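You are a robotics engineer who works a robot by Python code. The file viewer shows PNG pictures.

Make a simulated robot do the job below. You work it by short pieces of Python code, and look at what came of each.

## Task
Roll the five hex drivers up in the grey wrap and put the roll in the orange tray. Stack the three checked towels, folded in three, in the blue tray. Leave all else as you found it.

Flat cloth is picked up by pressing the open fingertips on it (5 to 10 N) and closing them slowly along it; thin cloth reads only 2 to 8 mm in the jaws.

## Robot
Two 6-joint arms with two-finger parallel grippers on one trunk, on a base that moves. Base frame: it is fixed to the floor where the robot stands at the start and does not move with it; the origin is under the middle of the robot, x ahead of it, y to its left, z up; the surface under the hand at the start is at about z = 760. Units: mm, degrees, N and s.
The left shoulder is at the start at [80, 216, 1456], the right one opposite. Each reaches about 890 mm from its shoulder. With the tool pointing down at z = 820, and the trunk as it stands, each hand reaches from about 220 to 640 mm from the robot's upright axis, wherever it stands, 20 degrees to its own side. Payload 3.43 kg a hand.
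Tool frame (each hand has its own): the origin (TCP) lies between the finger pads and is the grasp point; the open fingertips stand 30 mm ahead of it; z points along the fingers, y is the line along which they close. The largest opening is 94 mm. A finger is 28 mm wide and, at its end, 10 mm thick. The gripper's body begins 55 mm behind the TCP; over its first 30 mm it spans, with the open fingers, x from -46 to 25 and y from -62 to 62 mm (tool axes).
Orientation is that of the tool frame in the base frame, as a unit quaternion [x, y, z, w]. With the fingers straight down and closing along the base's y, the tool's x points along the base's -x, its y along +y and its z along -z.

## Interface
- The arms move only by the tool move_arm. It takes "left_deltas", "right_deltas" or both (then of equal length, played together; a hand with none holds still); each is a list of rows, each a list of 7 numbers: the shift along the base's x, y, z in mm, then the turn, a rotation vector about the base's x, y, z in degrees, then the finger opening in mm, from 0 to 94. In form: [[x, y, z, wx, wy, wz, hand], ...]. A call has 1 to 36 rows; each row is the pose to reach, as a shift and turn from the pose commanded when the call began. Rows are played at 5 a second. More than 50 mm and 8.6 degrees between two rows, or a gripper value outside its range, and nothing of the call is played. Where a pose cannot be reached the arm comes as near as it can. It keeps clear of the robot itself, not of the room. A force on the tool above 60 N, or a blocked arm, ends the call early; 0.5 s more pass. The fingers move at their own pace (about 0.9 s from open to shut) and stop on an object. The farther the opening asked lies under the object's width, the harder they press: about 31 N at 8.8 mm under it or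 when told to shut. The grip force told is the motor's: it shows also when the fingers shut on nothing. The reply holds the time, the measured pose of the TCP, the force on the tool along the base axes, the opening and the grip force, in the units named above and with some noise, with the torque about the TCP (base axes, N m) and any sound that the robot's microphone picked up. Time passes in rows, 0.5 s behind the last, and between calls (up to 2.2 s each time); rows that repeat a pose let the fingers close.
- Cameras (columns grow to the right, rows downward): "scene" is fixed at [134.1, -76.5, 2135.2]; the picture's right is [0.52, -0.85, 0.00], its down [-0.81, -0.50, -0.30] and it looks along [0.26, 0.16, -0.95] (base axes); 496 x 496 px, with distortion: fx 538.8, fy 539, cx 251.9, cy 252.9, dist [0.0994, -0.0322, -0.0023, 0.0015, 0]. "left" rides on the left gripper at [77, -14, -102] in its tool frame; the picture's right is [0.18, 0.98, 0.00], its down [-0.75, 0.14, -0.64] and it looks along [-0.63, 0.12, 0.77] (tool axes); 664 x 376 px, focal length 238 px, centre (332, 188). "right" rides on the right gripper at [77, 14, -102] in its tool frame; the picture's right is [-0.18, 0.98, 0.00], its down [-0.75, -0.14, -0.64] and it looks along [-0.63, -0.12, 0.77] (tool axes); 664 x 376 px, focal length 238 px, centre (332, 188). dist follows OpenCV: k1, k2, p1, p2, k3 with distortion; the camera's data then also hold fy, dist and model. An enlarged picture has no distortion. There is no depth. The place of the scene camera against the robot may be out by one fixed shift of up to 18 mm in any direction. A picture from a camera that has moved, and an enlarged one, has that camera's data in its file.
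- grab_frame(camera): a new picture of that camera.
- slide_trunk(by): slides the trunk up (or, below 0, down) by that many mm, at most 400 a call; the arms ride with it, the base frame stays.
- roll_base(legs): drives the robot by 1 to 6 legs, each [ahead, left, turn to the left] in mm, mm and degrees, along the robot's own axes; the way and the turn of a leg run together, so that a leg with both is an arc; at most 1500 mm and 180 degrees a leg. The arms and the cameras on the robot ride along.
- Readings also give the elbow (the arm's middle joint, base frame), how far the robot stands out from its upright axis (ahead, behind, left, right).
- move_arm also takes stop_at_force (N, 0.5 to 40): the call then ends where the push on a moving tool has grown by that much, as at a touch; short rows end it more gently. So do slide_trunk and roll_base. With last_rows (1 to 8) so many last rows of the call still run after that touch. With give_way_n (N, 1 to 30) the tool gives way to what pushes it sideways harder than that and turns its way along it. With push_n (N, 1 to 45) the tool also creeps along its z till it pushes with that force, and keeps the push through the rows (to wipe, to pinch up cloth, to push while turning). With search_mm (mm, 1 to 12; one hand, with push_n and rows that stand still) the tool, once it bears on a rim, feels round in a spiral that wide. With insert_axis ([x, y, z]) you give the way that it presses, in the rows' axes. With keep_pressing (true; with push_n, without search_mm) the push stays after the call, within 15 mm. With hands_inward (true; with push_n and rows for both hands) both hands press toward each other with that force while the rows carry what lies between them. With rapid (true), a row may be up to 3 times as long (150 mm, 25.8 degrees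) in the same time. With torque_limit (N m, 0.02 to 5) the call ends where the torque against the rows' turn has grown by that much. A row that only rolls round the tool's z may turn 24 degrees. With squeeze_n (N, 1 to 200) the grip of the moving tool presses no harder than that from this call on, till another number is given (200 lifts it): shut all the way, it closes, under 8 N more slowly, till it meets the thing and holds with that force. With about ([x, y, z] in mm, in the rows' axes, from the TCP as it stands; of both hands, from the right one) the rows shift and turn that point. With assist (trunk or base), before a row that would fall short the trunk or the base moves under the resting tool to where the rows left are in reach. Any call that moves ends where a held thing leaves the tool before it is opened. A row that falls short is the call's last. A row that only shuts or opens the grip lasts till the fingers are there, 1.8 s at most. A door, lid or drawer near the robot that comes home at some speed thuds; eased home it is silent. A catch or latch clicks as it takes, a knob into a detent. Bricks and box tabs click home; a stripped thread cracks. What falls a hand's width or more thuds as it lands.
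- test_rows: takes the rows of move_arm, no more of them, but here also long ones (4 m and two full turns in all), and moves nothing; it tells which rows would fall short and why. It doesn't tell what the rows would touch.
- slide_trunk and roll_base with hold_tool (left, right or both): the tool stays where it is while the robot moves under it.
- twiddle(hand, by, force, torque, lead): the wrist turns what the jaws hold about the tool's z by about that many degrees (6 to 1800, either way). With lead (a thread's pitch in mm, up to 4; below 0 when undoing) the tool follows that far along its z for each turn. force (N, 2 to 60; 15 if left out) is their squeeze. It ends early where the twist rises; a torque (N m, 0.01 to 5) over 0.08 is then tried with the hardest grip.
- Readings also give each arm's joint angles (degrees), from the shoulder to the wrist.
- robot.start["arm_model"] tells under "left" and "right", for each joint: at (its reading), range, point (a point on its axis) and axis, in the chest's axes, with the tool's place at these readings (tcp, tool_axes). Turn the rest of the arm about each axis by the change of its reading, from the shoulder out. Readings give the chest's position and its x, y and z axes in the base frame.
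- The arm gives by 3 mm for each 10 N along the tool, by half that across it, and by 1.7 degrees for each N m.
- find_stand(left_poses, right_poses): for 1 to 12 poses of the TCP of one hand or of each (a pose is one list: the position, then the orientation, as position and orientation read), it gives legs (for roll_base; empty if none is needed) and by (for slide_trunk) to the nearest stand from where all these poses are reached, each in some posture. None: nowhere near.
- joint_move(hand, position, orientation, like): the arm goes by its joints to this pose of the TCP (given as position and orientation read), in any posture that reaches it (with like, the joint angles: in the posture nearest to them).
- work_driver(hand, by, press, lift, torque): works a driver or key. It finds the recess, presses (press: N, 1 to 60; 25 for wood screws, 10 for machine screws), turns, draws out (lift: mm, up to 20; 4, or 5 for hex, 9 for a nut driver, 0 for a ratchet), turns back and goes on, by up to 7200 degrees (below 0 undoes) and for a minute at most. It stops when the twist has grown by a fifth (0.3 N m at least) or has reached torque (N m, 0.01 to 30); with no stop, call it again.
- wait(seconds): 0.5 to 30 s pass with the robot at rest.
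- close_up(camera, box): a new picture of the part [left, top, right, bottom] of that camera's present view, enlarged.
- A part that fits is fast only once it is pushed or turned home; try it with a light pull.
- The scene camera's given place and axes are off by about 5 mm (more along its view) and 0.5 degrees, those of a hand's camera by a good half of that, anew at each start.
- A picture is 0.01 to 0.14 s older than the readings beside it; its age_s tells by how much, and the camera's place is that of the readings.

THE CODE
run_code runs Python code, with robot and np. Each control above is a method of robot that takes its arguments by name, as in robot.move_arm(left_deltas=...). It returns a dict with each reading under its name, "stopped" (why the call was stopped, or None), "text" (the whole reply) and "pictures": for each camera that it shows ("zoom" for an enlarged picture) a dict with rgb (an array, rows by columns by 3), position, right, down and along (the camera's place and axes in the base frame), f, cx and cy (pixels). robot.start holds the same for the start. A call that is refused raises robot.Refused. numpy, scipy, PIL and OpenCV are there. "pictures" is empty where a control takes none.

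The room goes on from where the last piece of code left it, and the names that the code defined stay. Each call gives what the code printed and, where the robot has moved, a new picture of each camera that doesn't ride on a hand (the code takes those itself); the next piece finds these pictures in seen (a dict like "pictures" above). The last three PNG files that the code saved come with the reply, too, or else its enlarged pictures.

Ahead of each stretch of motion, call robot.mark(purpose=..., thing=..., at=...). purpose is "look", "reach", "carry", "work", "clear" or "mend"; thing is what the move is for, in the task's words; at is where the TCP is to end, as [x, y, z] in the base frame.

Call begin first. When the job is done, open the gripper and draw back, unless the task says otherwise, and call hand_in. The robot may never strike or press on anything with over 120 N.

Request:
begin()

```text
The code runs in /workdir/runs/start0.
clock: 0.0
left_position: [454.0, 360.4, 949.4]
left_orientation: [0.0, 1.0, 0.0, 0.001]
left_contact_force: [0.0, 0.0, 0.0]
left_torque: [0.0, 0.0, 0.0]
left_width: 94.0
left_grasp_force: 0.1
left_joint angles: [21.2, 7.7, 0.0, 98.4, 0.0, -106.1, -21.2]
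left_elbow: [160.0, 246.0, 1102.0]
right_position: [531.2, -2.2, 931.0]
right_orientation: [0.001, 1.0, 0.0, -0.001]
right_contact_force: [0.0, 0.0, 0.0]
right_torque: [0.0, 0.0, 0.0]
right_width: 94.0
right_grasp_force: 0.0
right_joint angles: [-25.3, 23.7, 0.0, 72.5, 0.0, -96.2, 25.4]
right_elbow: [242.0, -139.0, 1139.0]
trunk travel left (down, up): [-787.0, 53.0]
robot x, y, heading: [2.8, -0.1, -0.2]
stands out: [580.0, 330.0, 420.0, 310.0]
chest position: [0.3, 0.1, 1455.9]
chest axes: [[1.0, 0.0, -0.0002], [0.0, 1.0, -0.0001], [0.0002, 0.0001, 1.0]]
at 0 s; pictures: scene
```

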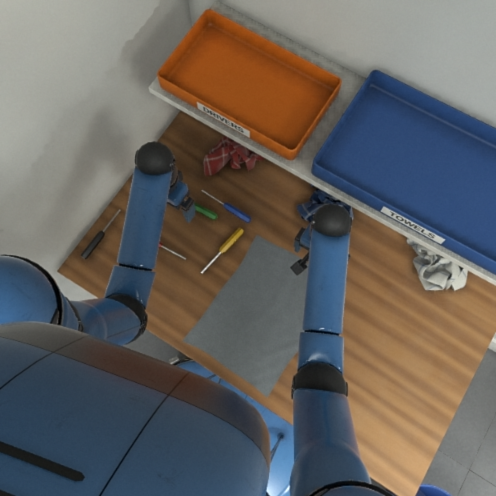

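```python
import numpy as np, json
from PIL import Image
def show(p,name,scale=1):
    im=Image.fromarray(np.asarray(p['rgb']).astype(np.uint8))
    if scale!=1: im=im.resize((int(im.width*scale),int(im.height*scale)),Image.LANCZOS)
    im.save(name)
print(robot.start.keys())
for k,v in robot.start.items():
    if k not in('pictures',): print(k,v)
for c in ['scene','left','right']:
    r=robot.grab_frame(camera=c)
    p=r['pictures'][c]
    print(c,{k:v for k,v in p.items() if k!='rgb'})
    show(p,c+'.png',2)
```

```text
dict_keys(['stopped', 'text', 'clock', 'left_position', 'left_orientation', 'left_contact_force', 'left_torque', 'left_width', 'left_grasp_force', 'left_joint angles', 'left_elbow', 'right_position', 'right_orientation', 'right_contact_force', 'right_torque', 'right_width', 'right_grasp_force', 'right_joint angles', 'right_elbow', 'trunk travel left (down, up)', 'robot x, y, heading', 'stands out', 'chest position', 'chest axes', 'pictures', 'arm_model'])
stopped None
text clock: 0.0
left_position: [454.0, 360.4, 949.4]
left_orientation: [0.0, 1.0, 0.0, 0.001]
left_contact_force: [0.0, 0.0, 0.0]
left_torque: [0.0, 0.0, 0.0]
left_width: 94.0
left_grasp_force: 0.1
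left_joint angles: [21.2, 7.7, 0.0, 98.4, 0.0, -106.1, -21.2]
left_elbow: [160.0, 246.0, 1102.0]
right_position: [531.2, -2.2, 931.0]
right_orientation: [0.001, 1.0, 0.0, -0.001]
right_contact_force: [0.0, 0.0, 0.0]
right_torque: [0.0, 0.0, 0.0]
right_width: 94.0
right_grasp_force: 0.0
right_joint angles: [-25.3, 23.7, 0.0, 72.5, 0.0, -96.2, 25.4]
right_elbow: [242.0, -139.0, 1139.0]
trunk travel left (down, up): [-787.0, 53.0]
robot x, y, heading: [2.8, -0.1, -0.2]
stands out: [580.0, 330.0, 420.0, 310.0]
chest position: [0.3, 0.1, 1455.9]
chest axes: [[1.0, 0.0, -0.0002], [0.0, 1.0, -0.0001], [0.0002, 0.0001, 1.0]]
clock 0.0
left_position [454.0, 360.4, 949.4]
left_orientation [0.0, 1.0, 0.0, 0.001]
left_contact_force [0.0, 0.0, 0.0]
left_torque [0.0, 0.0, 0.0]
left_width 94.0
left_grasp_force 0.1
left_joint angles [21.2, 7.7, 0.0, 98.4, 0.0, -106.1, -21.2]
left_elbow [160.0, 246.0, 1102.0]
right_position [531.2, -2.2, 931.0]
right_orientation [0.001, 1.0, 0.0, -0.001]
right_contact_force [0.0, 0.0, 0.0]
right_torque [0.0, 0.0, 0.0]
right_width 94.0
right_grasp_force 0.0
right_joint angles [-25.3, 23.7, 0.0, 72.5, 0.0, -96.2, 25.4]
right_elbow [242.0, -139.0, 1139.0]
trunk travel left (down, up) [-787.0, 53.0]
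robot x, y, heading [2.8, -0.1, -0.2]
stands out [580.0, 330.0, 420.0, 310.0]
chest position [0.3, 0.1, 1455.9]
chest axes [[1.0, 0.0, -0.0002], [0.0, 1.0, -0.0001], [0.0002, 0.0001, 1.0]]
arm_model {'left': {'at': [21.18, 7.71, 0.0, 98.44, 0.03, -106.1, -21.2], 'range': [[-107.0, 107.0], [-66.0, 124.0], [0.0, 0.0], [2.0, 147.0], [-164.0, 164.0], [-115.0, 115.0], [-172.0, 172.0]], 'point': [[79.7, 215.5, 102.1], [79.7, 215.5, 0.2], [93.3, 220.8, -107.5], [159.3, 246.4, -353.9], [259.9, 285.4, -361.2], [453.3, 360.3, -301.0], [453.4, 360.3, -371.0]], 'axis': [[-0.0002, -0.0001, 1.0], [0.3613, -0.9325, 0.0], [0.0, 0.0, 0.0], [0.3613, -0.9325, 0.0], [-0.8956, -0.347, -0.2785], [0.3611, -0.9325, 0.0005], [-0.0014, 0.0, 1.0]], 'slides': [False, False, False, False, False, False, False], 'tcp': [453.6, 360.3, -506.0], 'tool_axes': [[-1.0, 0.0005, -0.0014], [0.0005, 1.0, 0.0], [0.0014, 0.0, -1.0]]}, 'right': {'at': [-25.31, 23.7, 0.0, 72.45, 0.01, -96.24, 25.39], 'range': [[-107.0, 107.0], [-66.0, 124.0], [0.0, 0.0], [2.0, 147.0], [-164.0, 164.0], [-115.0, 115.0], [-172.0, 172.0]], 'point': [[79.7, -215.7, 102.1], [79.7, -215.7, 0.2], [119.2, -197.0, -99.3], [242.1, -138.9, -316.8], [337.0, -94.0, -342.6], [531.0, -2.2, -319.5], [531.0, -2.3, -389.5]], 'axis': [[0.0002, 0.0001, -1.0], [0.4276, -0.904, 0.0], [0.0, 0.0, 0.0], [0.4276, -0.904, 0.0], [0.8987, 0.4251, 0.1074], [0.4276, -0.904, -0.0001], [-0.0012, -0.0005, -1.0]], 'slides': [False, False, False, False, False, False, False], 'tcp': [530.8, -2.3, -524.5], 'tool_axes': [[-1.0, 0.0013, 0.0012], [0.0013, 1.0, -0.0005], [-0.0012, -0.0005, -1.0]]}}
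scene {'position': array([ 134.1,  -76.5, 2135.2]), 'right': array([ 0.52  , -0.8542,  0.    ]), 'down': array([-0.8143, -0.4957, -0.3019]), 'along': array([ 0.2579,  0.157 , -0.9533]), 'f': 538.8, 'cx': 251.9, 'cy': 252.9, 'fy': 539.0, 'dist': array([ 0.0994, -0.0322, -0.0023,  0.0015,  0.    ]), 'model': 'radial', 'age_s': 0.038}
left {'position': array([ 376.2,  345.9, 1051.6]), 'right': array([-0.184 ,  0.983 , -0.0013]), 'down': array([0.7522, 0.1416, 0.6436]), 'along': array([ 0.6328,  0.1173, -0.7654]), 'f': 238.0, 'cx': 332.0, 'cy': 188.0, 'age_s': 0.046}
right {'position': array([ 454.1,   12.1, 1032. ]), 'right': array([ 0.1851,  0.9828, -0.0016]), 'down': array([ 0.7538, -0.1409,  0.6418]), 'along': array([ 0.6306, -0.12  , -0.7668]), 'f': 238.0, 'cx': 332.0, 'cy': 188.0, 'age_s': 0.044}
at 0 s; pictures: scene.png, left.png, right.png
```

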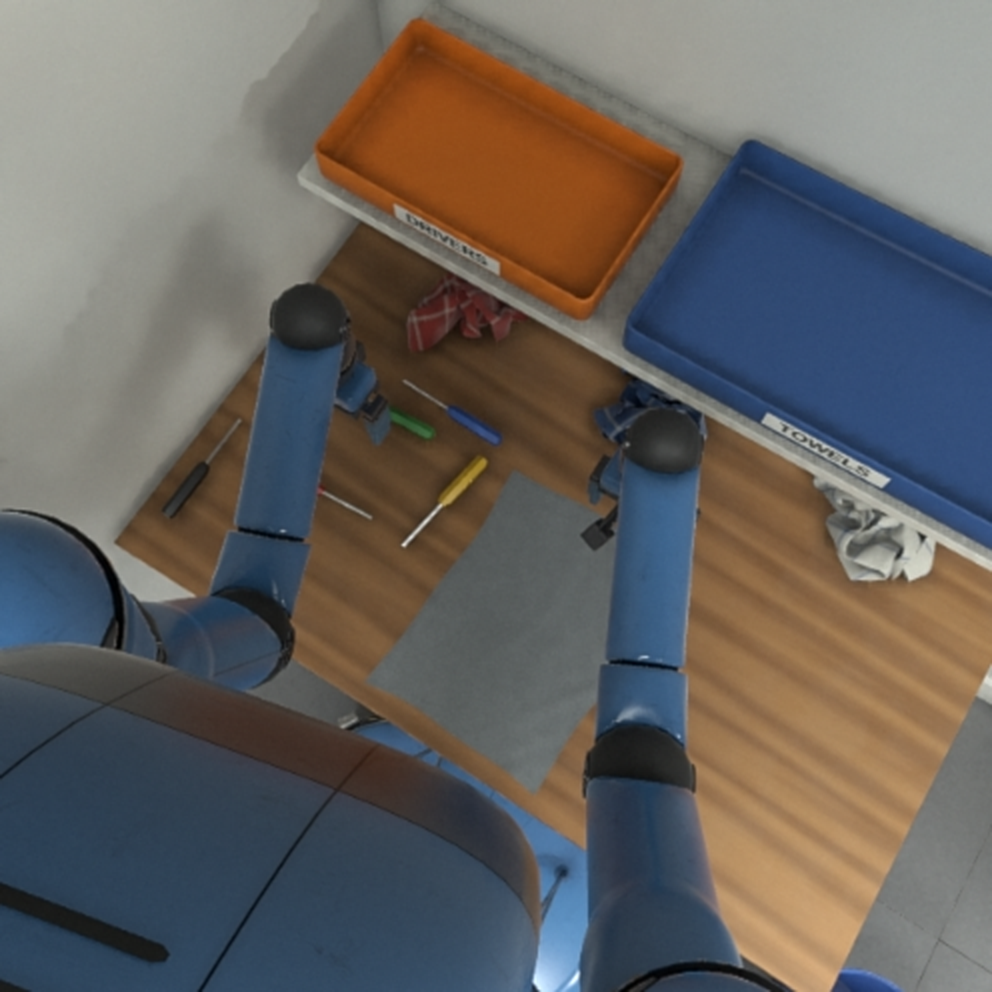

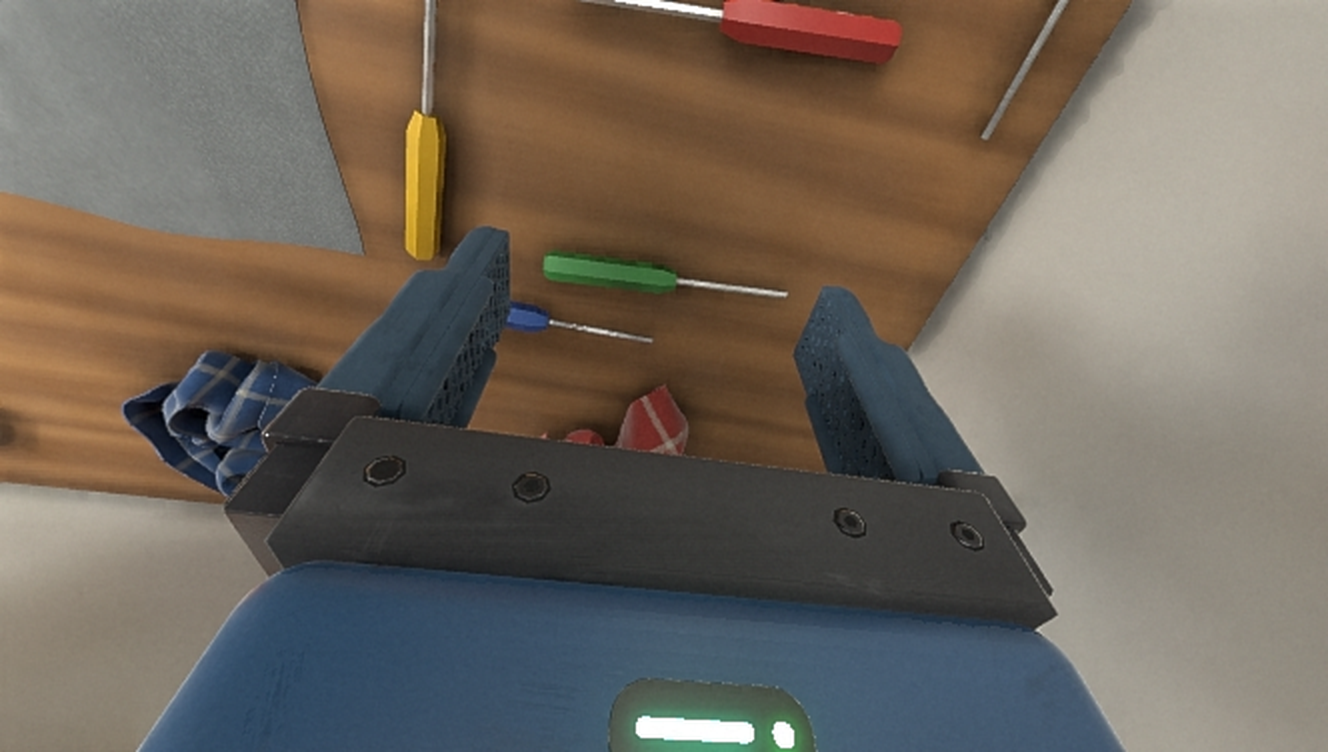

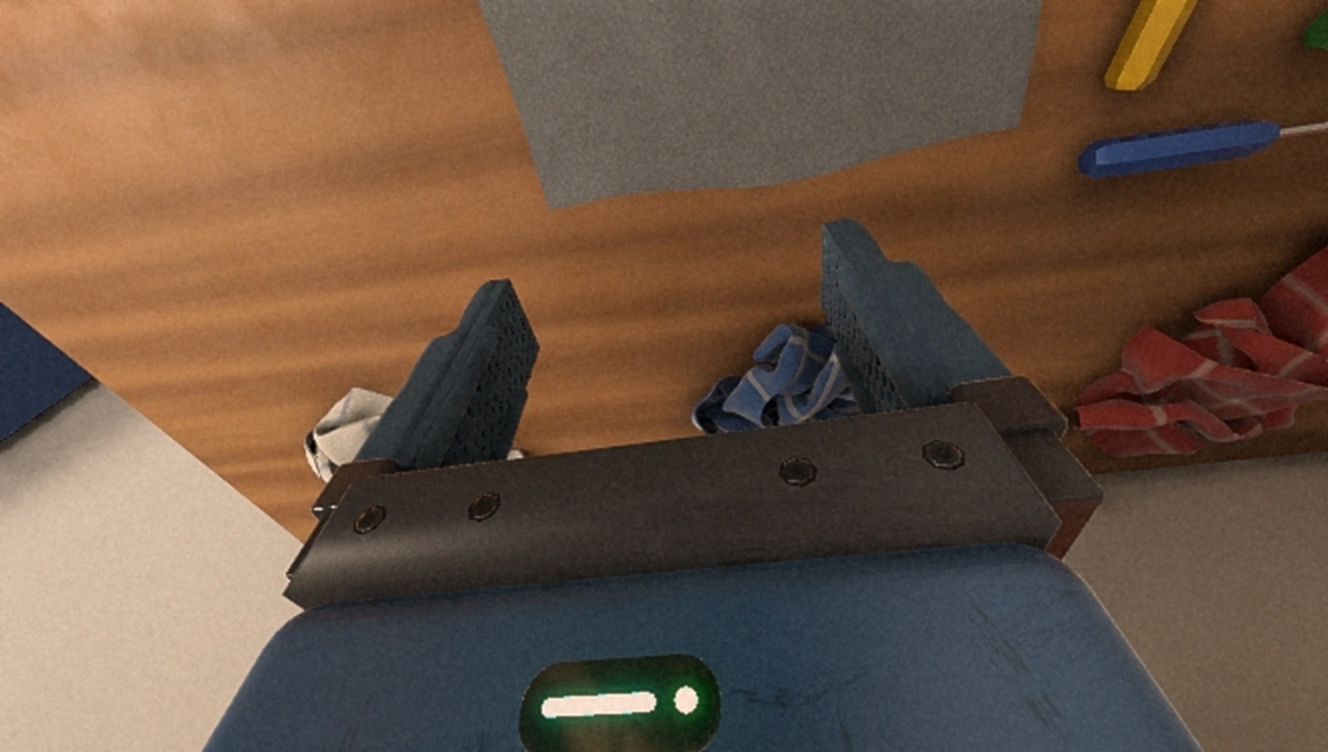

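```python
import cv2
from scipy.spatial.transform import Rotation as Rot
def cam_R(p): return np.array([p['right'],p['down'],p['along']],float)
def K_of(p): return np.array([[p['f'],0,p['cx']],[0,p.get('fy',p['f']),p['cy']],[0,0,1.]])
def ray(p,u,v):
    d=p.get('dist',None)
    if d is not None and np.any(d):
        n=cv2.undistortPoints(np.array([[[u,v]]],float),K_of(p),np.array(d,float))[0,0]
    else: n=[(u-p['cx'])/p['f'],(v-p['cy'])/p.get('fy',p['f'])]
    r=cam_R(p).T@np.array([n[0],n[1],1.]); return r/np.linalg.norm(r)
def hit(p,u,v,z=760):
    r=ray(p,u,v); o=np.array(p['position'],float); return o+r*(z-o[2])/r[2]
def proj(p,P):
    P=np.atleast_2d(np.array(P,float)); c=(P-np.array(p['position']))@cam_R(p).T
    x=c[:,0]/c[:,2]; y=c[:,1]/c[:,2]
    d=p.get('dist',None)
    if d is not None and np.any(d):
        k1,k2,p1,p2,k3=d; r2=x*x+y*y; s=1+k1*r2+k2*r2**2+k3*r2**3
        x,y=x*s+2*p1*x*y+p2*(r2+2*x*x), y*s+p1*(r2+2*y*y)+2*p2*x*y
    u=x*p['f']+p['cx']; v=y*p.get('fy',p['f'])+p['cy']
    u[c[:,2]<=0]=-1e4
    return np.stack([u,v],1)
def tri(obs):
    A=np.zeros((3,3));b=np.zeros(3)
    for p,u,v in obs:
        r=ray(p,u,v);M=np.eye(3)-np.outer(r,r);A+=M;b+=M@np.array(p['position'])
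    X=np.linalg.solve(A,b)
    return X,[float(np.linalg.norm(np.cross(X-np.array(p['position']),ray(p,u,v)))) for p,u,v in obs]
def ortho(p,xr,yr,z=760,s=1.0,grid=50,name=None):
    # picture: up = +x, left = +y
    W=int((yr[1]-yr[0])*s);H=int((xr[1]-xr[0])*s)
    jj,ii=np.meshgrid(np.arange(W),np.arange(H))
    X=xr[1]-ii/s;Y=yr[1]-jj/s
    uv=proj(p,np.stack([X.ravel(),Y.ravel(),np.full(X.size,z)],1)).astype(np.float32)
    im=cv2.remap(np.ascontiguousarray(p['rgb']).astype(np.uint8),uv[:,0].reshape(H,W),uv[:,1].reshape(H,W),cv2.INTER_CUBIC)
    raw=im.copy()
    if grid:
        ov=im.copy()
        for x in range(int(np.ceil(xr[0]/grid))*grid,int(xr[1])+1,grid):
            i=int(round((xr[1]-x)*s));cv2.line(ov,(0,i),(W,i),(255,255,255),1)
        for y in range(int(np.ceil(yr[0]/grid))*grid,int(yr[1])+1,grid):
            j=int(round((yr[1]-y)*s));cv2.line(ov,(j,0),(j,H),(255,255,255),1)
        im=cv2.addWeighted(ov,0.3,im,0.7,0)
        for x in range(int(np.ceil(xr[0]/grid))*grid,int(xr[1])+1,grid):
            i=int(round((xr[1]-x)*s));cv2.putText(im,str(x),(2,i-2),0,0.42,(255,255,0),1,cv2.LINE_AA)
        for y in range(int(np.ceil(yr[0]/grid))*grid,int(yr[1])+1,grid):
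            j=int(round((yr[1]-y)*s));cv2.putText(im,str(y),(j+2,12),0,0.42,(0,255,255),1,cv2.LINE_AA)
    if name: Image.fromarray(im).save(name)
    return raw
def grab(c): return robot.grab_frame(camera=c)['pictures'][c]
def zoom(c,box):
    r=robot.close_up(camera=c,box=[int(b) for b in box]); return r['pictures']['zoom']
S0=grab('scene');L0=grab('left');R0=grab('right')
Z=zoom('scene',[0,0,496,496]); print(Z['rgb'].shape,{k:v for k,v in Z.items() if k!='rgb'})
show(Z,'z.png',1)
ortho(S0,(100,1000),(-650,700),760,1.0,50,'o.png')
Z2=zoom('scene',[180,120,300,240]); print(Z2['rgb'].shape,{k:v for k,v in Z2.items() if k!='rgb'})
show(Z2,'z2.png')
```

```text
(496, 496, 3) {'position': array([ 134.1,  -76.5, 2135.2]), 'right': array([ 0.52  , -0.8542,  0.    ]), 'down': array([-0.8143, -0.4957, -0.3019]), 'along': array([ 0.2579,  0.157 , -0.9533]), 'f': 548.9, 'cx': 252.2, 'cy': 251.9, 'age_s': 0.038}
(496, 496, 3) {'position': array([ 134.1,  -76.5, 2135.2]), 'right': array([ 0.52  , -0.8542,  0.    ]), 'down': array([-0.8143, -0.4957, -0.3019]), 'along': array([ 0.2579,  0.157 , -0.9533]), 'f': 2230.6, 'cx': 297.2, 'cy': 547.3, 'age_s': 0.038}
at 0 s; pictures: z.png, o.png, z2.png
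```

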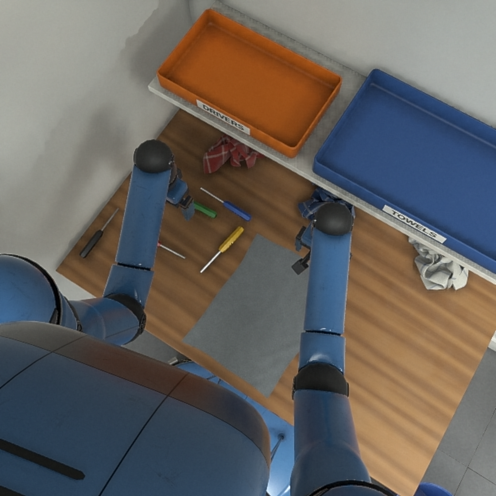

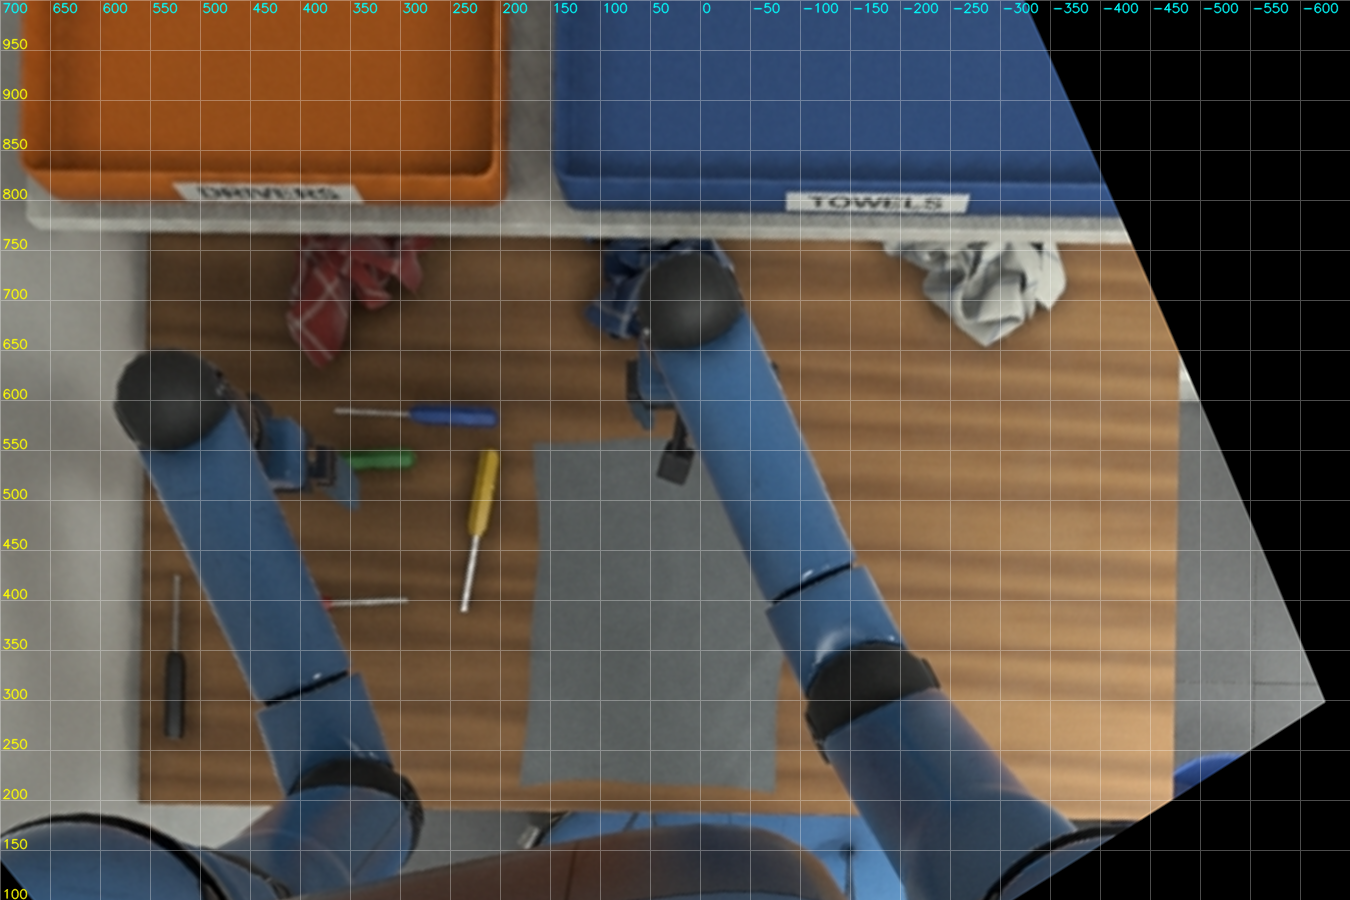

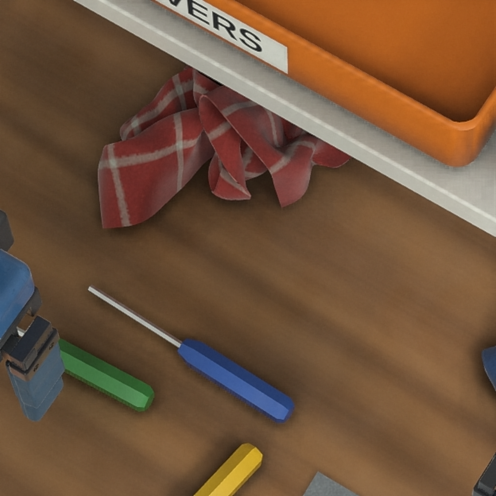

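```python
def mosaic(xr,yr,z=760,s=1.5,grid=50,name='m.png',tile=110,cam='scene'):
    base=grab(cam)
    W=int((yr[1]-yr[0])*s);H=int((xr[1]-xr[0])*s)
    jj,ii=np.meshgrid(np.arange(W),np.arange(H))
    P=np.stack([(xr[1]-ii/s).ravel(),(yr[1]-jj/s).ravel(),np.full(W*H,float(z))],1)
    uv=proj(base,P); hh,ww=base['rgb'].shape[:2]
    ok=(uv[:,0]>=0)&(uv[:,0]<ww)&(uv[:,1]>=0)&(uv[:,1]<hh)
    out=np.zeros((H*W,3),np.uint8)
    lo=uv[ok].min(0);hi=uv[ok].max(0)
    nu=int(np.ceil((hi[0]-lo[0])/tile));nv=int(np.ceil((hi[1]-lo[1])/tile))
    tu=(hi[0]-lo[0])/nu+1e-6;tv=(hi[1]-lo[1])/nv+1e-6
    for a in range(nu):
        for b in range(nv):
            u0=lo[0]+a*tu;v0=lo[1]+b*tv
            m=ok&(uv[:,0]>=u0)&(uv[:,0]<u0+tu)&(uv[:,1]>=v0)&(uv[:,1]<v0+tv)
            if not m.any(): continue
            bx=[max(0,uv[m,0].min()-4),max(0,uv[m,1].min()-4),min(ww,uv[m,0].max()+5),min(hh,uv[m,1].max()+5)]
            if bx[2]-bx[0]<40: bx[0]=max(0,bx[2]-40);bx[2]=bx[0]+40
            if bx[3]-bx[1]<40: bx[1]=max(0,bx[3]-40);bx[3]=bx[1]+40
            zp=zoom(cam,bx)
            q=proj(zp,P).astype(np.float32)
            im=cv2.remap(np.ascontiguousarray(zp['rgb']).astype(np.uint8),q[:,0].reshape(H,W),q[:,1].reshape(H,W),cv2.INTER_LINEAR,borderMode=cv2.BORDER_REPLICATE).reshape(-1,3)
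            out[m]=im[m]
    raw=out.reshape(H,W,3)
    if name: Image.fromarray(gridded(raw,xr,yr,s,grid)).save(name)
    return raw
def gridded(im,xr,yr,s,grid=50,gain=1.0):
    im=np.clip(im.astype(float)*gain,0,255).astype(np.uint8);H,W=im.shape[:2]
    if not grid: return im
    ov=im.copy()
    xs=range(int(np.ceil(xr[0]/grid))*grid,int(xr[1])+1,grid);ys=range(int(np.ceil(yr[0]/grid))*grid,int(yr[1])+1,grid)
    for x in xs:
        i=int(round((xr[1]-x)*s));cv2.line(ov,(0,i),(W,i),(255,255,255),1)
    for y in ys:
        j=int(round((yr[1]-y)*s));cv2.line(ov,(j,0),(j,H),(255,255,255),1)
    im=cv2.addWeighted(ov,0.25,im,0.75,0)
    for x in xs:
        i=int(round((xr[1]-x)*s));cv2.putText(im,str(x),(2,i-2),0,0.42,(255,255,0),1,cv2.LINE_AA)
    for y in ys:
        j=int(round((yr[1]-y)*s));cv2.putText(im,str(y),(j+2,12),0,0.42,(0,255,255),1,cv2.LINE_AA)
    return im
import time
t=time.time()
M0=mosaic((160,800),(-500,600),760,1.3,50,'m.png'); print(time.time()-t)
ortho(L0,(200,1000),(-400,700),760,1.0,50,'ol.png')
ortho(R0,(200,1000),(-700,600),760,1.0,50,'or.png')
```

```text
7.130845308303833
at 0 s; pictures: m.png, ol.png, or.png
```

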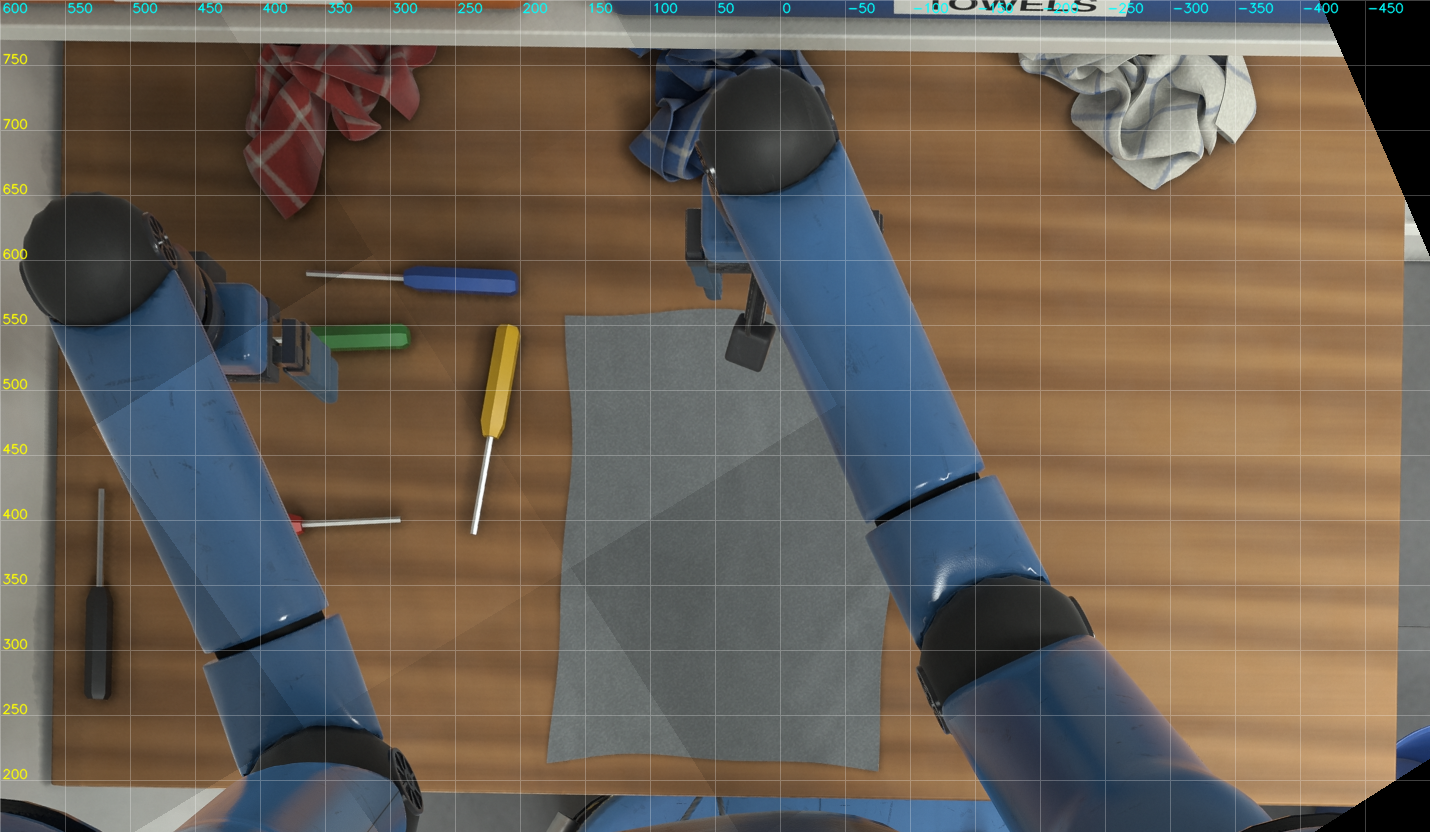

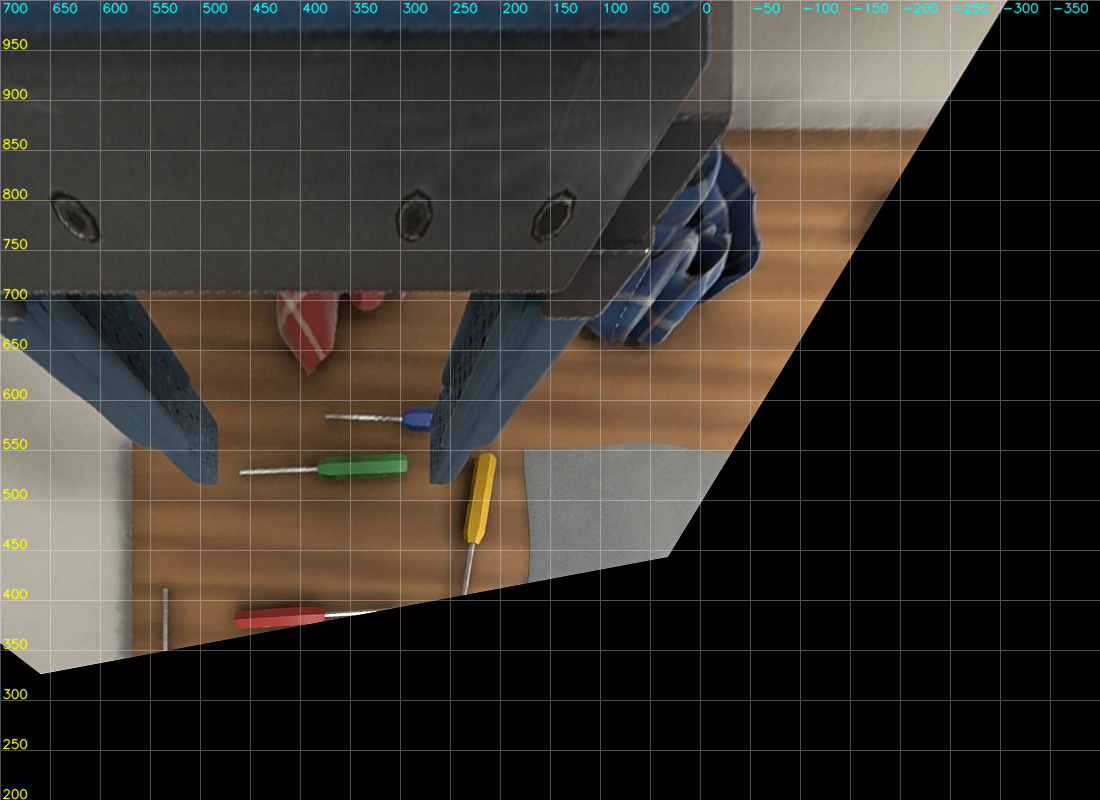

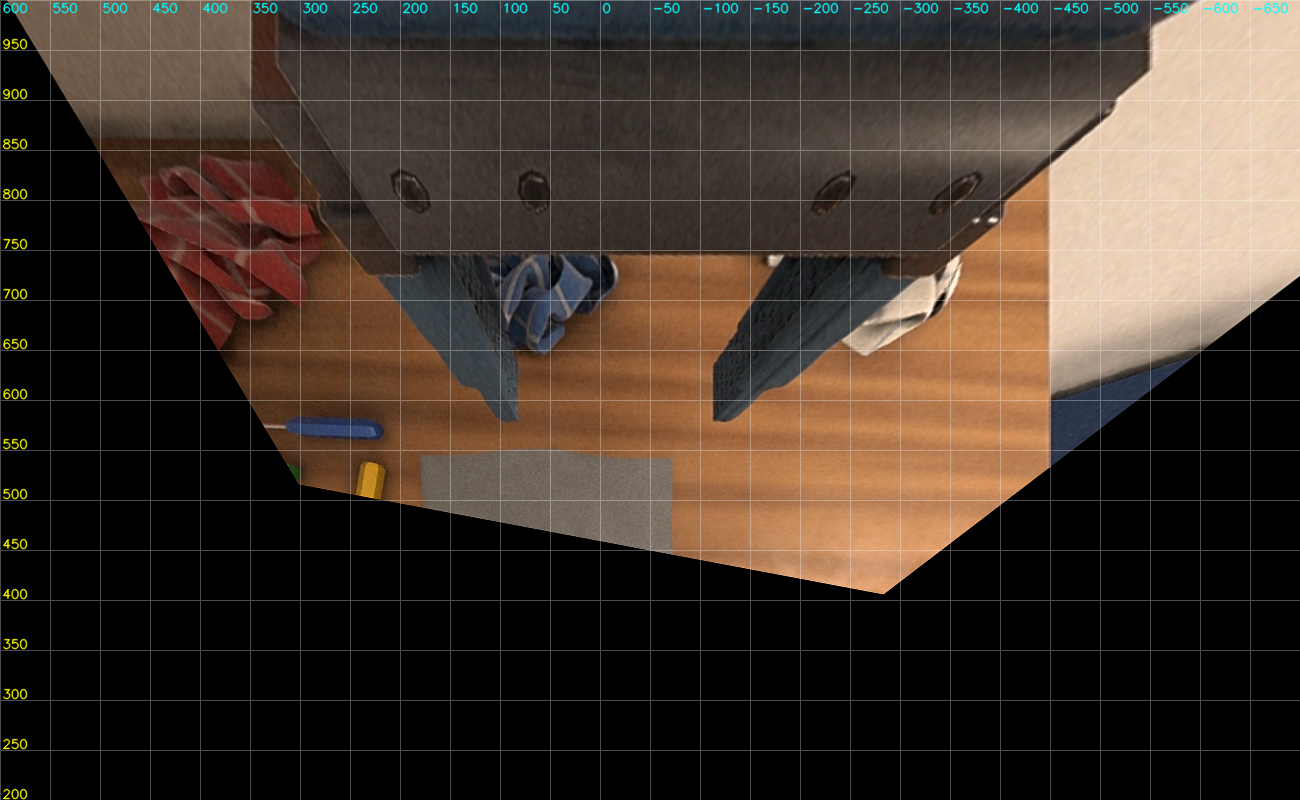

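```python
Za=zoom('scene',[130,0,270,140]);show(Za,'za.png',2)
Zb=zoom('scene',[280,40,420,180]);show(Zb,'zb.png',2)
Zc=zoom('scene',[356,200,496,400]);show(Zc,'zc.png',2)
print(Zc['rgb'].shape)
```

```text
(496, 496, 3)
at 0 s; pictures: za.png, zb.png, zc.png
```

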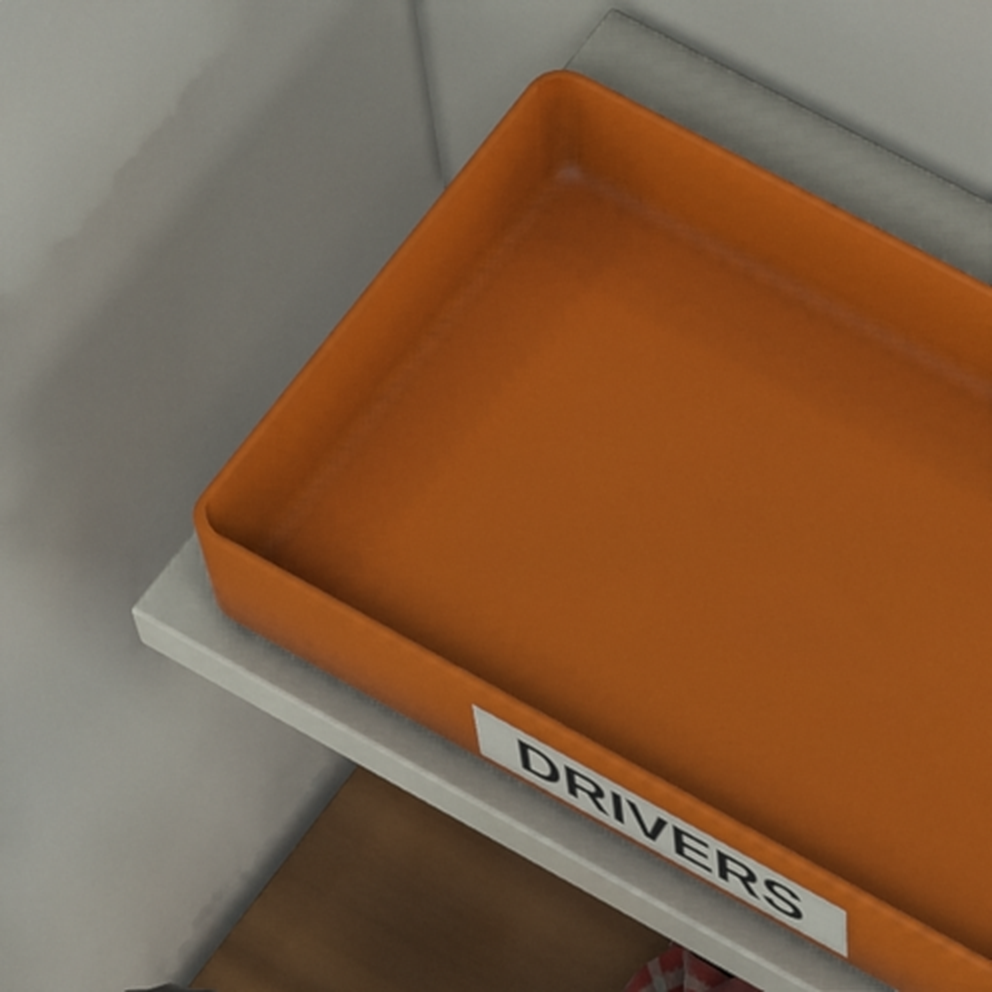

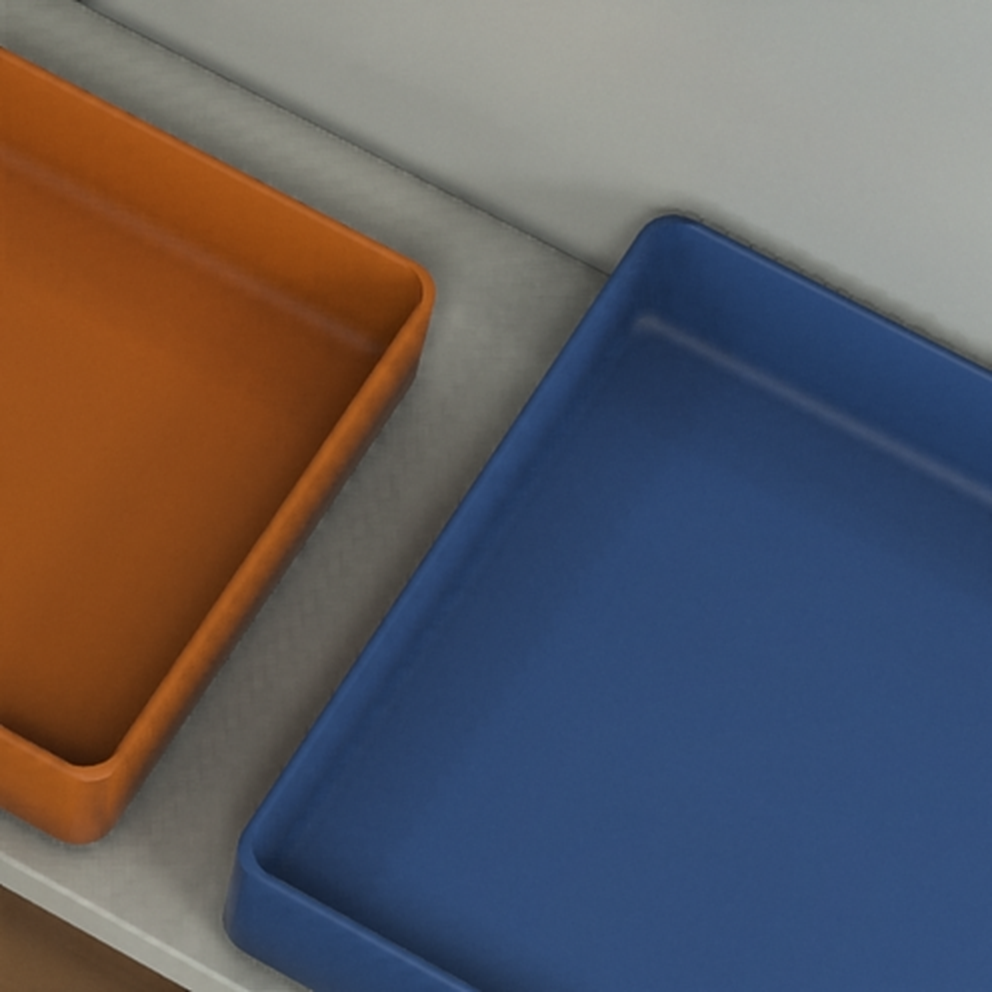

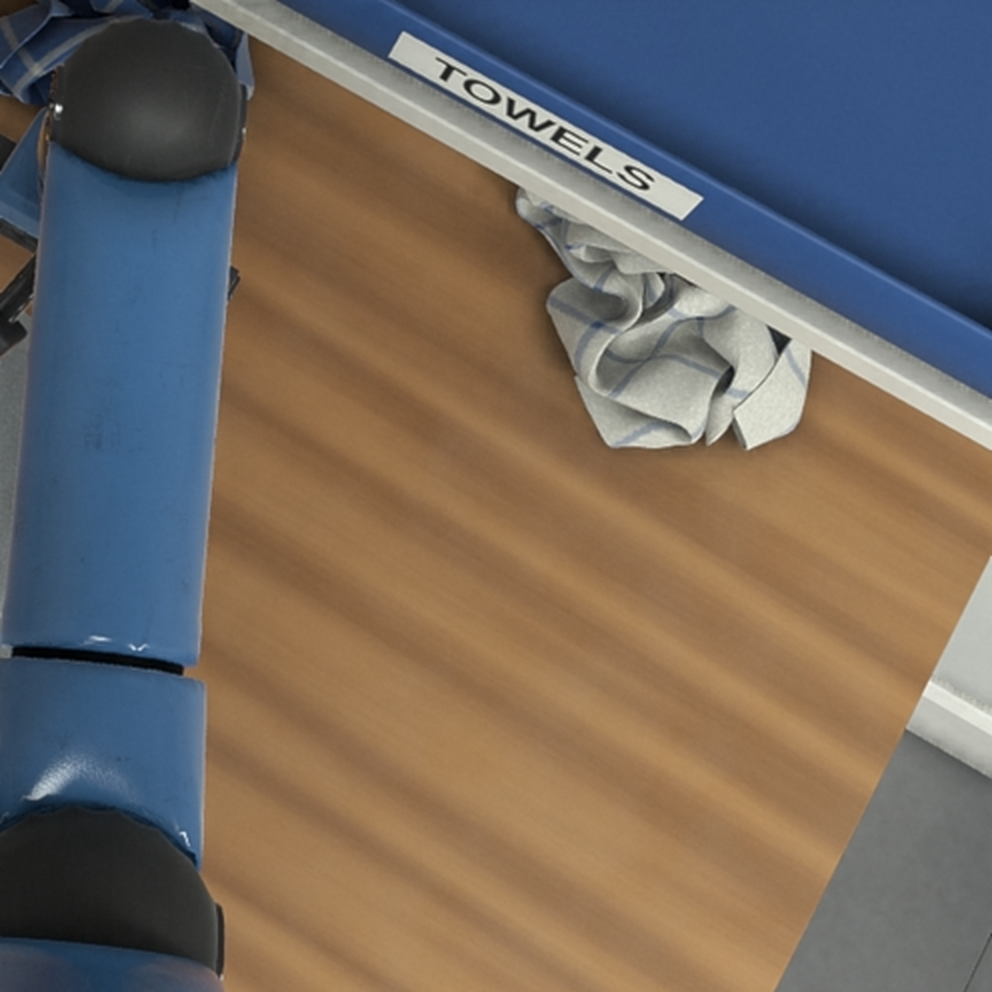

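```python
def hitx(p,u,v,x):
    r=ray(p,u,v); o=np.array(p['position'],float); return o+r*(x-o[0])/r[0]
for xw in (865,875,885):
    print(xw,hitx(Za,614/2,10/2,xw),hitx(Zb,608/2,275/2,xw),hitx(Zb,80/2,0,xw))
# wall/floor line
print('floor',hit(Zc,905/2,730/2,0),hit(Zc,992/2,778/2,0))
for z in (1080,1100,1120):
    print(z,'front-left top',hit(Za,133/2,609/2,z),'back-left',hit(Za,614/2,5,z))
a=hit(Za,133/2,609/2,1100); print('thick',hitx(Za,139/2,641/2,a[0]))
a=hit(Zb,88/2,842/2,1100); print('orange base corner',a,hitx(Zb,92/2,777/2,a[0]))
a=hit(Zb,232/2,940/2,1100); print('blue base corner',a,hitx(Zb,243/2,862/2,a[0]))
ortho(S0,(450,950),(-550,650),1100,1.1,50,'o.png')
```

```text
865 [ 865.          461.14876949 1138.22043269] [ 865.           82.90206328 1133.14955306] [ 865.          267.93749413 1137.3591292 ]
875 [ 875.          468.50475211 1124.57999532] [ 875.           85.0829644  1119.43973712] [ 875.          272.65000602 1123.70690768]
885 [ 885.          475.86073472 1110.93955795] [ 885.           87.26386553 1105.72992118] [ 885.          277.36251791 1110.05468616]
floor [ 855.3050792  -703.42804591    0.        ] [ 856.29153988 -776.97017198    0.        ]
1080 front-left top [ 630.87081544  497.76865782 1080.        ] back-left [ 907.68223306  492.54574594 1080.        ]
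1100 front-left top [ 621.45514419  486.88411161 1100.        ] back-left [ 893.01994661  481.76019351 1100.        ]
1120 front-left top [ 612.03947293  475.99956541 1120.        ] back-left [ 878.35766016  470.97464109 1120.        ]
thick [ 621.45514419  488.63453537 1081.51434904]
orange base corner [ 634.33482445  128.58692571 1100.        ] [ 634.33482445  130.38693576 1138.43206054]
blue base corner [ 628.66787639   76.26305705 1100.        ] [ 628.66787639   78.49535262 1147.70736694]
at 0 s; pictures: o.png
```

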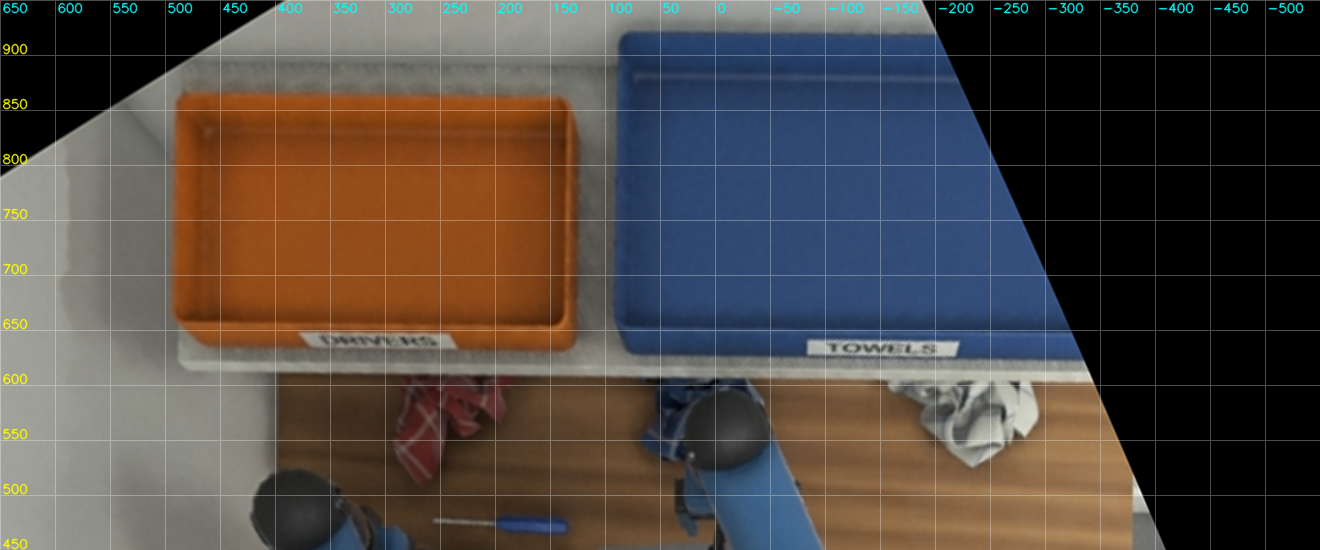

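```python
print('corner line',hitx(Za,415/2,5/2,878),hitx(Za,445/2,185/2,878))
AM=robot.start['arm_model']
def fk(h,q,chest=np.array([0,0,1456.])):
    m=AM[h];R=np.eye(3);t=np.zeros(3);pts=[];axs=[]
    for i in range(7):
        p=np.array(m['point'][i]);a=np.array(m['axis'][i])
        pts.append(R@p+t+chest);axs.append(R@a)
        if np.linalg.norm(a)>0:
            Ri=Rot.from_rotvec(a/np.linalg.norm(a)*np.radians(q[i]-m['at'][i])).as_matrix()
            t=R@(p-Ri@p)+t;R=R@Ri
    return R@np.array(m['tcp'])+t+chest,R@np.array(m['tool_axes']).T,np.array(pts),np.array(axs)
def ik(h,P,R,q0,chest=np.array([0,0,1456.]),it=60):
    q=np.array(q0,float);rg=np.array(AM[h]['range']);idx=[0,1,3,4,5,6]
    for k in range(it):
        p,Rc,pts,axs=fk(h,q,chest)
        e=np.r_[P-p,200*Rot.from_matrix(R@Rc.T).as_rotvec()]
        if np.linalg.norm(e)<0.05:break
        J=np.array([np.r_[np.cross(axs[i],p-pts[i]),200*axs[i]] for i in idx]).T
        dq=np.degrees(np.linalg.solve(J.T@J+25*np.eye(6),J.T@e))
        dq*=min(1,15/max(1e-9,np.abs(dq).max()))
        q[idx]+=dq;q=np.clip(q,rg[:,0],rg[:,1])
    return q,np.linalg.norm(e),pts
def ori(yaw=0,tilt=(0,0)):
    # yaw about z of the start orientation, then lean by rotation vector (wx,wy) in base axes
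    R0=np.diag([-1.,1,-1])
    return Rot.from_rotvec(np.radians([tilt[0],tilt[1],0])).as_matrix()@Rot.from_euler('z',yaw,degrees=True).as_matrix()@R0
np.set_printoptions(precision=1,suppress=True,linewidth=160)
for h,y,yaw in (('left',120,-90),('right',-10,90)):
  for x in (260,330,400,480,540):
    out=[]
    for ty in (-60,-45,-30,0,30,45,60):
        q0=np.array(AM[h]['at']);q0[6]=q0[6]
        q=q0
        for f in np.linspace(0.2,1,5):
            q,e,pts=ik(h,np.array([x,y,795.]),ori(yaw*f,(0,ty*f)),q)
        out.append(f'{ty}:e{e:.0f},j6={q[5]:.0f},j7={q[6]:.0f},el={q[3]:.0f}')
    print(h,x,out)
Zl=zoom('left',[170,0,500,186]);show(Zl,'zl.png',2)
Zk=zoom('scene',[60,190,150,280]);show(Zk,'zk.png',2)
```

```text
corner line [ 878.          553.73065927 1075.16063319] [878.         552.33207716 988.54560315]
left 260 ['-60:e0,j6=-71,j7=33,el=81', '-45:e0,j6=-56,j7=9,el=92', '-30:e0,j6=-52,j7=-24,el=99', '0:e0,j6=-77,j7=-62,el=99', '30:e0,j6=-103,j7=-71,el=80', '45:e0,j6=-111,j7=-74,el=63', '60:e0,j6=-111,j7=-77,el=35']
left 330 ['-60:e0,j6=-44,j7=21,el=79', '-45:e0,j6=-38,j7=-14,el=90', '-30:e0,j6=-47,j7=-46,el=95', '0:e0,j6=-80,j7=-69,el=91', '30:e0,j6=-102,j7=-75,el=68', '45:e0,j6=-106,j7=-78,el=45', '60:e27,j6=-101,j7=-82,el=8']
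left 400 ['-60:e0,j6=-29,j7=14,el=75', '-45:e0,j6=-32,j7=-33,el=85', '-30:e0,j6=-47,j7=-58,el=89', '0:e0,j6=-80,j7=-73,el=81', '30:e0,j6=-97,j7=-78,el=49', '45:e18,j6=-90,j7=-82,el=6', '60:e68,j6=-103,j7=-83,el=6']
left 480 ['-60:e0,j6=-20,j7=8,el=67', '-45:e0,j6=-29,j7=-47,el=75', '-30:e0,j6=-46,j7=-66,el=78', '0:e0,j6=-77,j7=-77,el=65', '30:e21,j6=-85,j7=-81,el=17', '45:e68,j6=-95,j7=-82,el=11', '60:e118,j6=-112,j7=-82,el=17']
left 540 ['-60:e0,j6=-16,j7=10,el=57', '-45:e0,j6=-26,j7=-53,el=65', '-30:e0,j6=-44,j7=-69,el=67', '0:e0,j6=-70,j7=-78,el=46', '30:e60,j6=-79,j7=-82,el=2', '45:e104,j6=-104,j7=-82,el=25', '60:e157,j6=-113,j7=-82,el=17']
right 260 ['-60:e0,j6=-74,j7=28,el=72', '-45:e0,j6=-67,j7=10,el=84', '-30:e0,j6=-65,j7=-9,el=91', '0:e0,j6=-80,j7=-41,el=91', '30:e0,j6=-99,j7=-55,el=71', '45:e0,j6=-104,j7=-60,el=52', '60:e12,j6=-101,j7=-69,el=18']
right 330 ['-60:e0,j6=-60,j7=21,el=70', '-45:e0,j6=-55,j7=-2,el=81', '-30:e0,j6=-59,j7=-24,el=87', '0:e0,j6=-80,j7=-51,el=83', '30:e0,j6=-97,j7=-61,el=57', '45:e0,j6=-94,j7=-69,el=21', '60:e48,j6=-106,j7=-70,el=19']
right 400 ['-60:e0,j6=-47,j7=16,el=66', '-45:e0,j6=-47,j7=-13,el=76', '-30:e0,j6=-55,j7=-36,el=80', '0:e0,j6=-78,j7=-57,el=72', '30:e0,j6=-89,j7=-67,el=32', '45:e37,j6=-91,j7=-72,el=12', '60:e89,j6=-108,j7=-72,el=17']
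right 480 ['-60:e0,j6=-37,j7=14,el=56', '-45:e0,j6=-39,j7=-22,el=66', '-30:e0,j6=-50,j7=-45,el=69', '0:e0,j6=-73,j7=-63,el=53', '30:e41,j6=-77,j7=-73,el=2', '45:e90,j6=-98,j7=-73,el=17', '60:e137,j6=-105,j7=-75,el=5']
right 540 ['-60:e0,j6=-31,j7=18,el=44', '-45:e0,j6=-33,j7=-26,el=54', '-30:e0,j6=-46,j7=-49,el=56', '0:e0,j6=-61,j7=-66,el=25', '30:e80,j6=-79,j7=-74,el=2', '45:e127,j6=-92,j7=-75,el=2', '60:e173,j6=-104,j7=-75,el=2']
at 0 s; pictures: zl.png, zk.png
```

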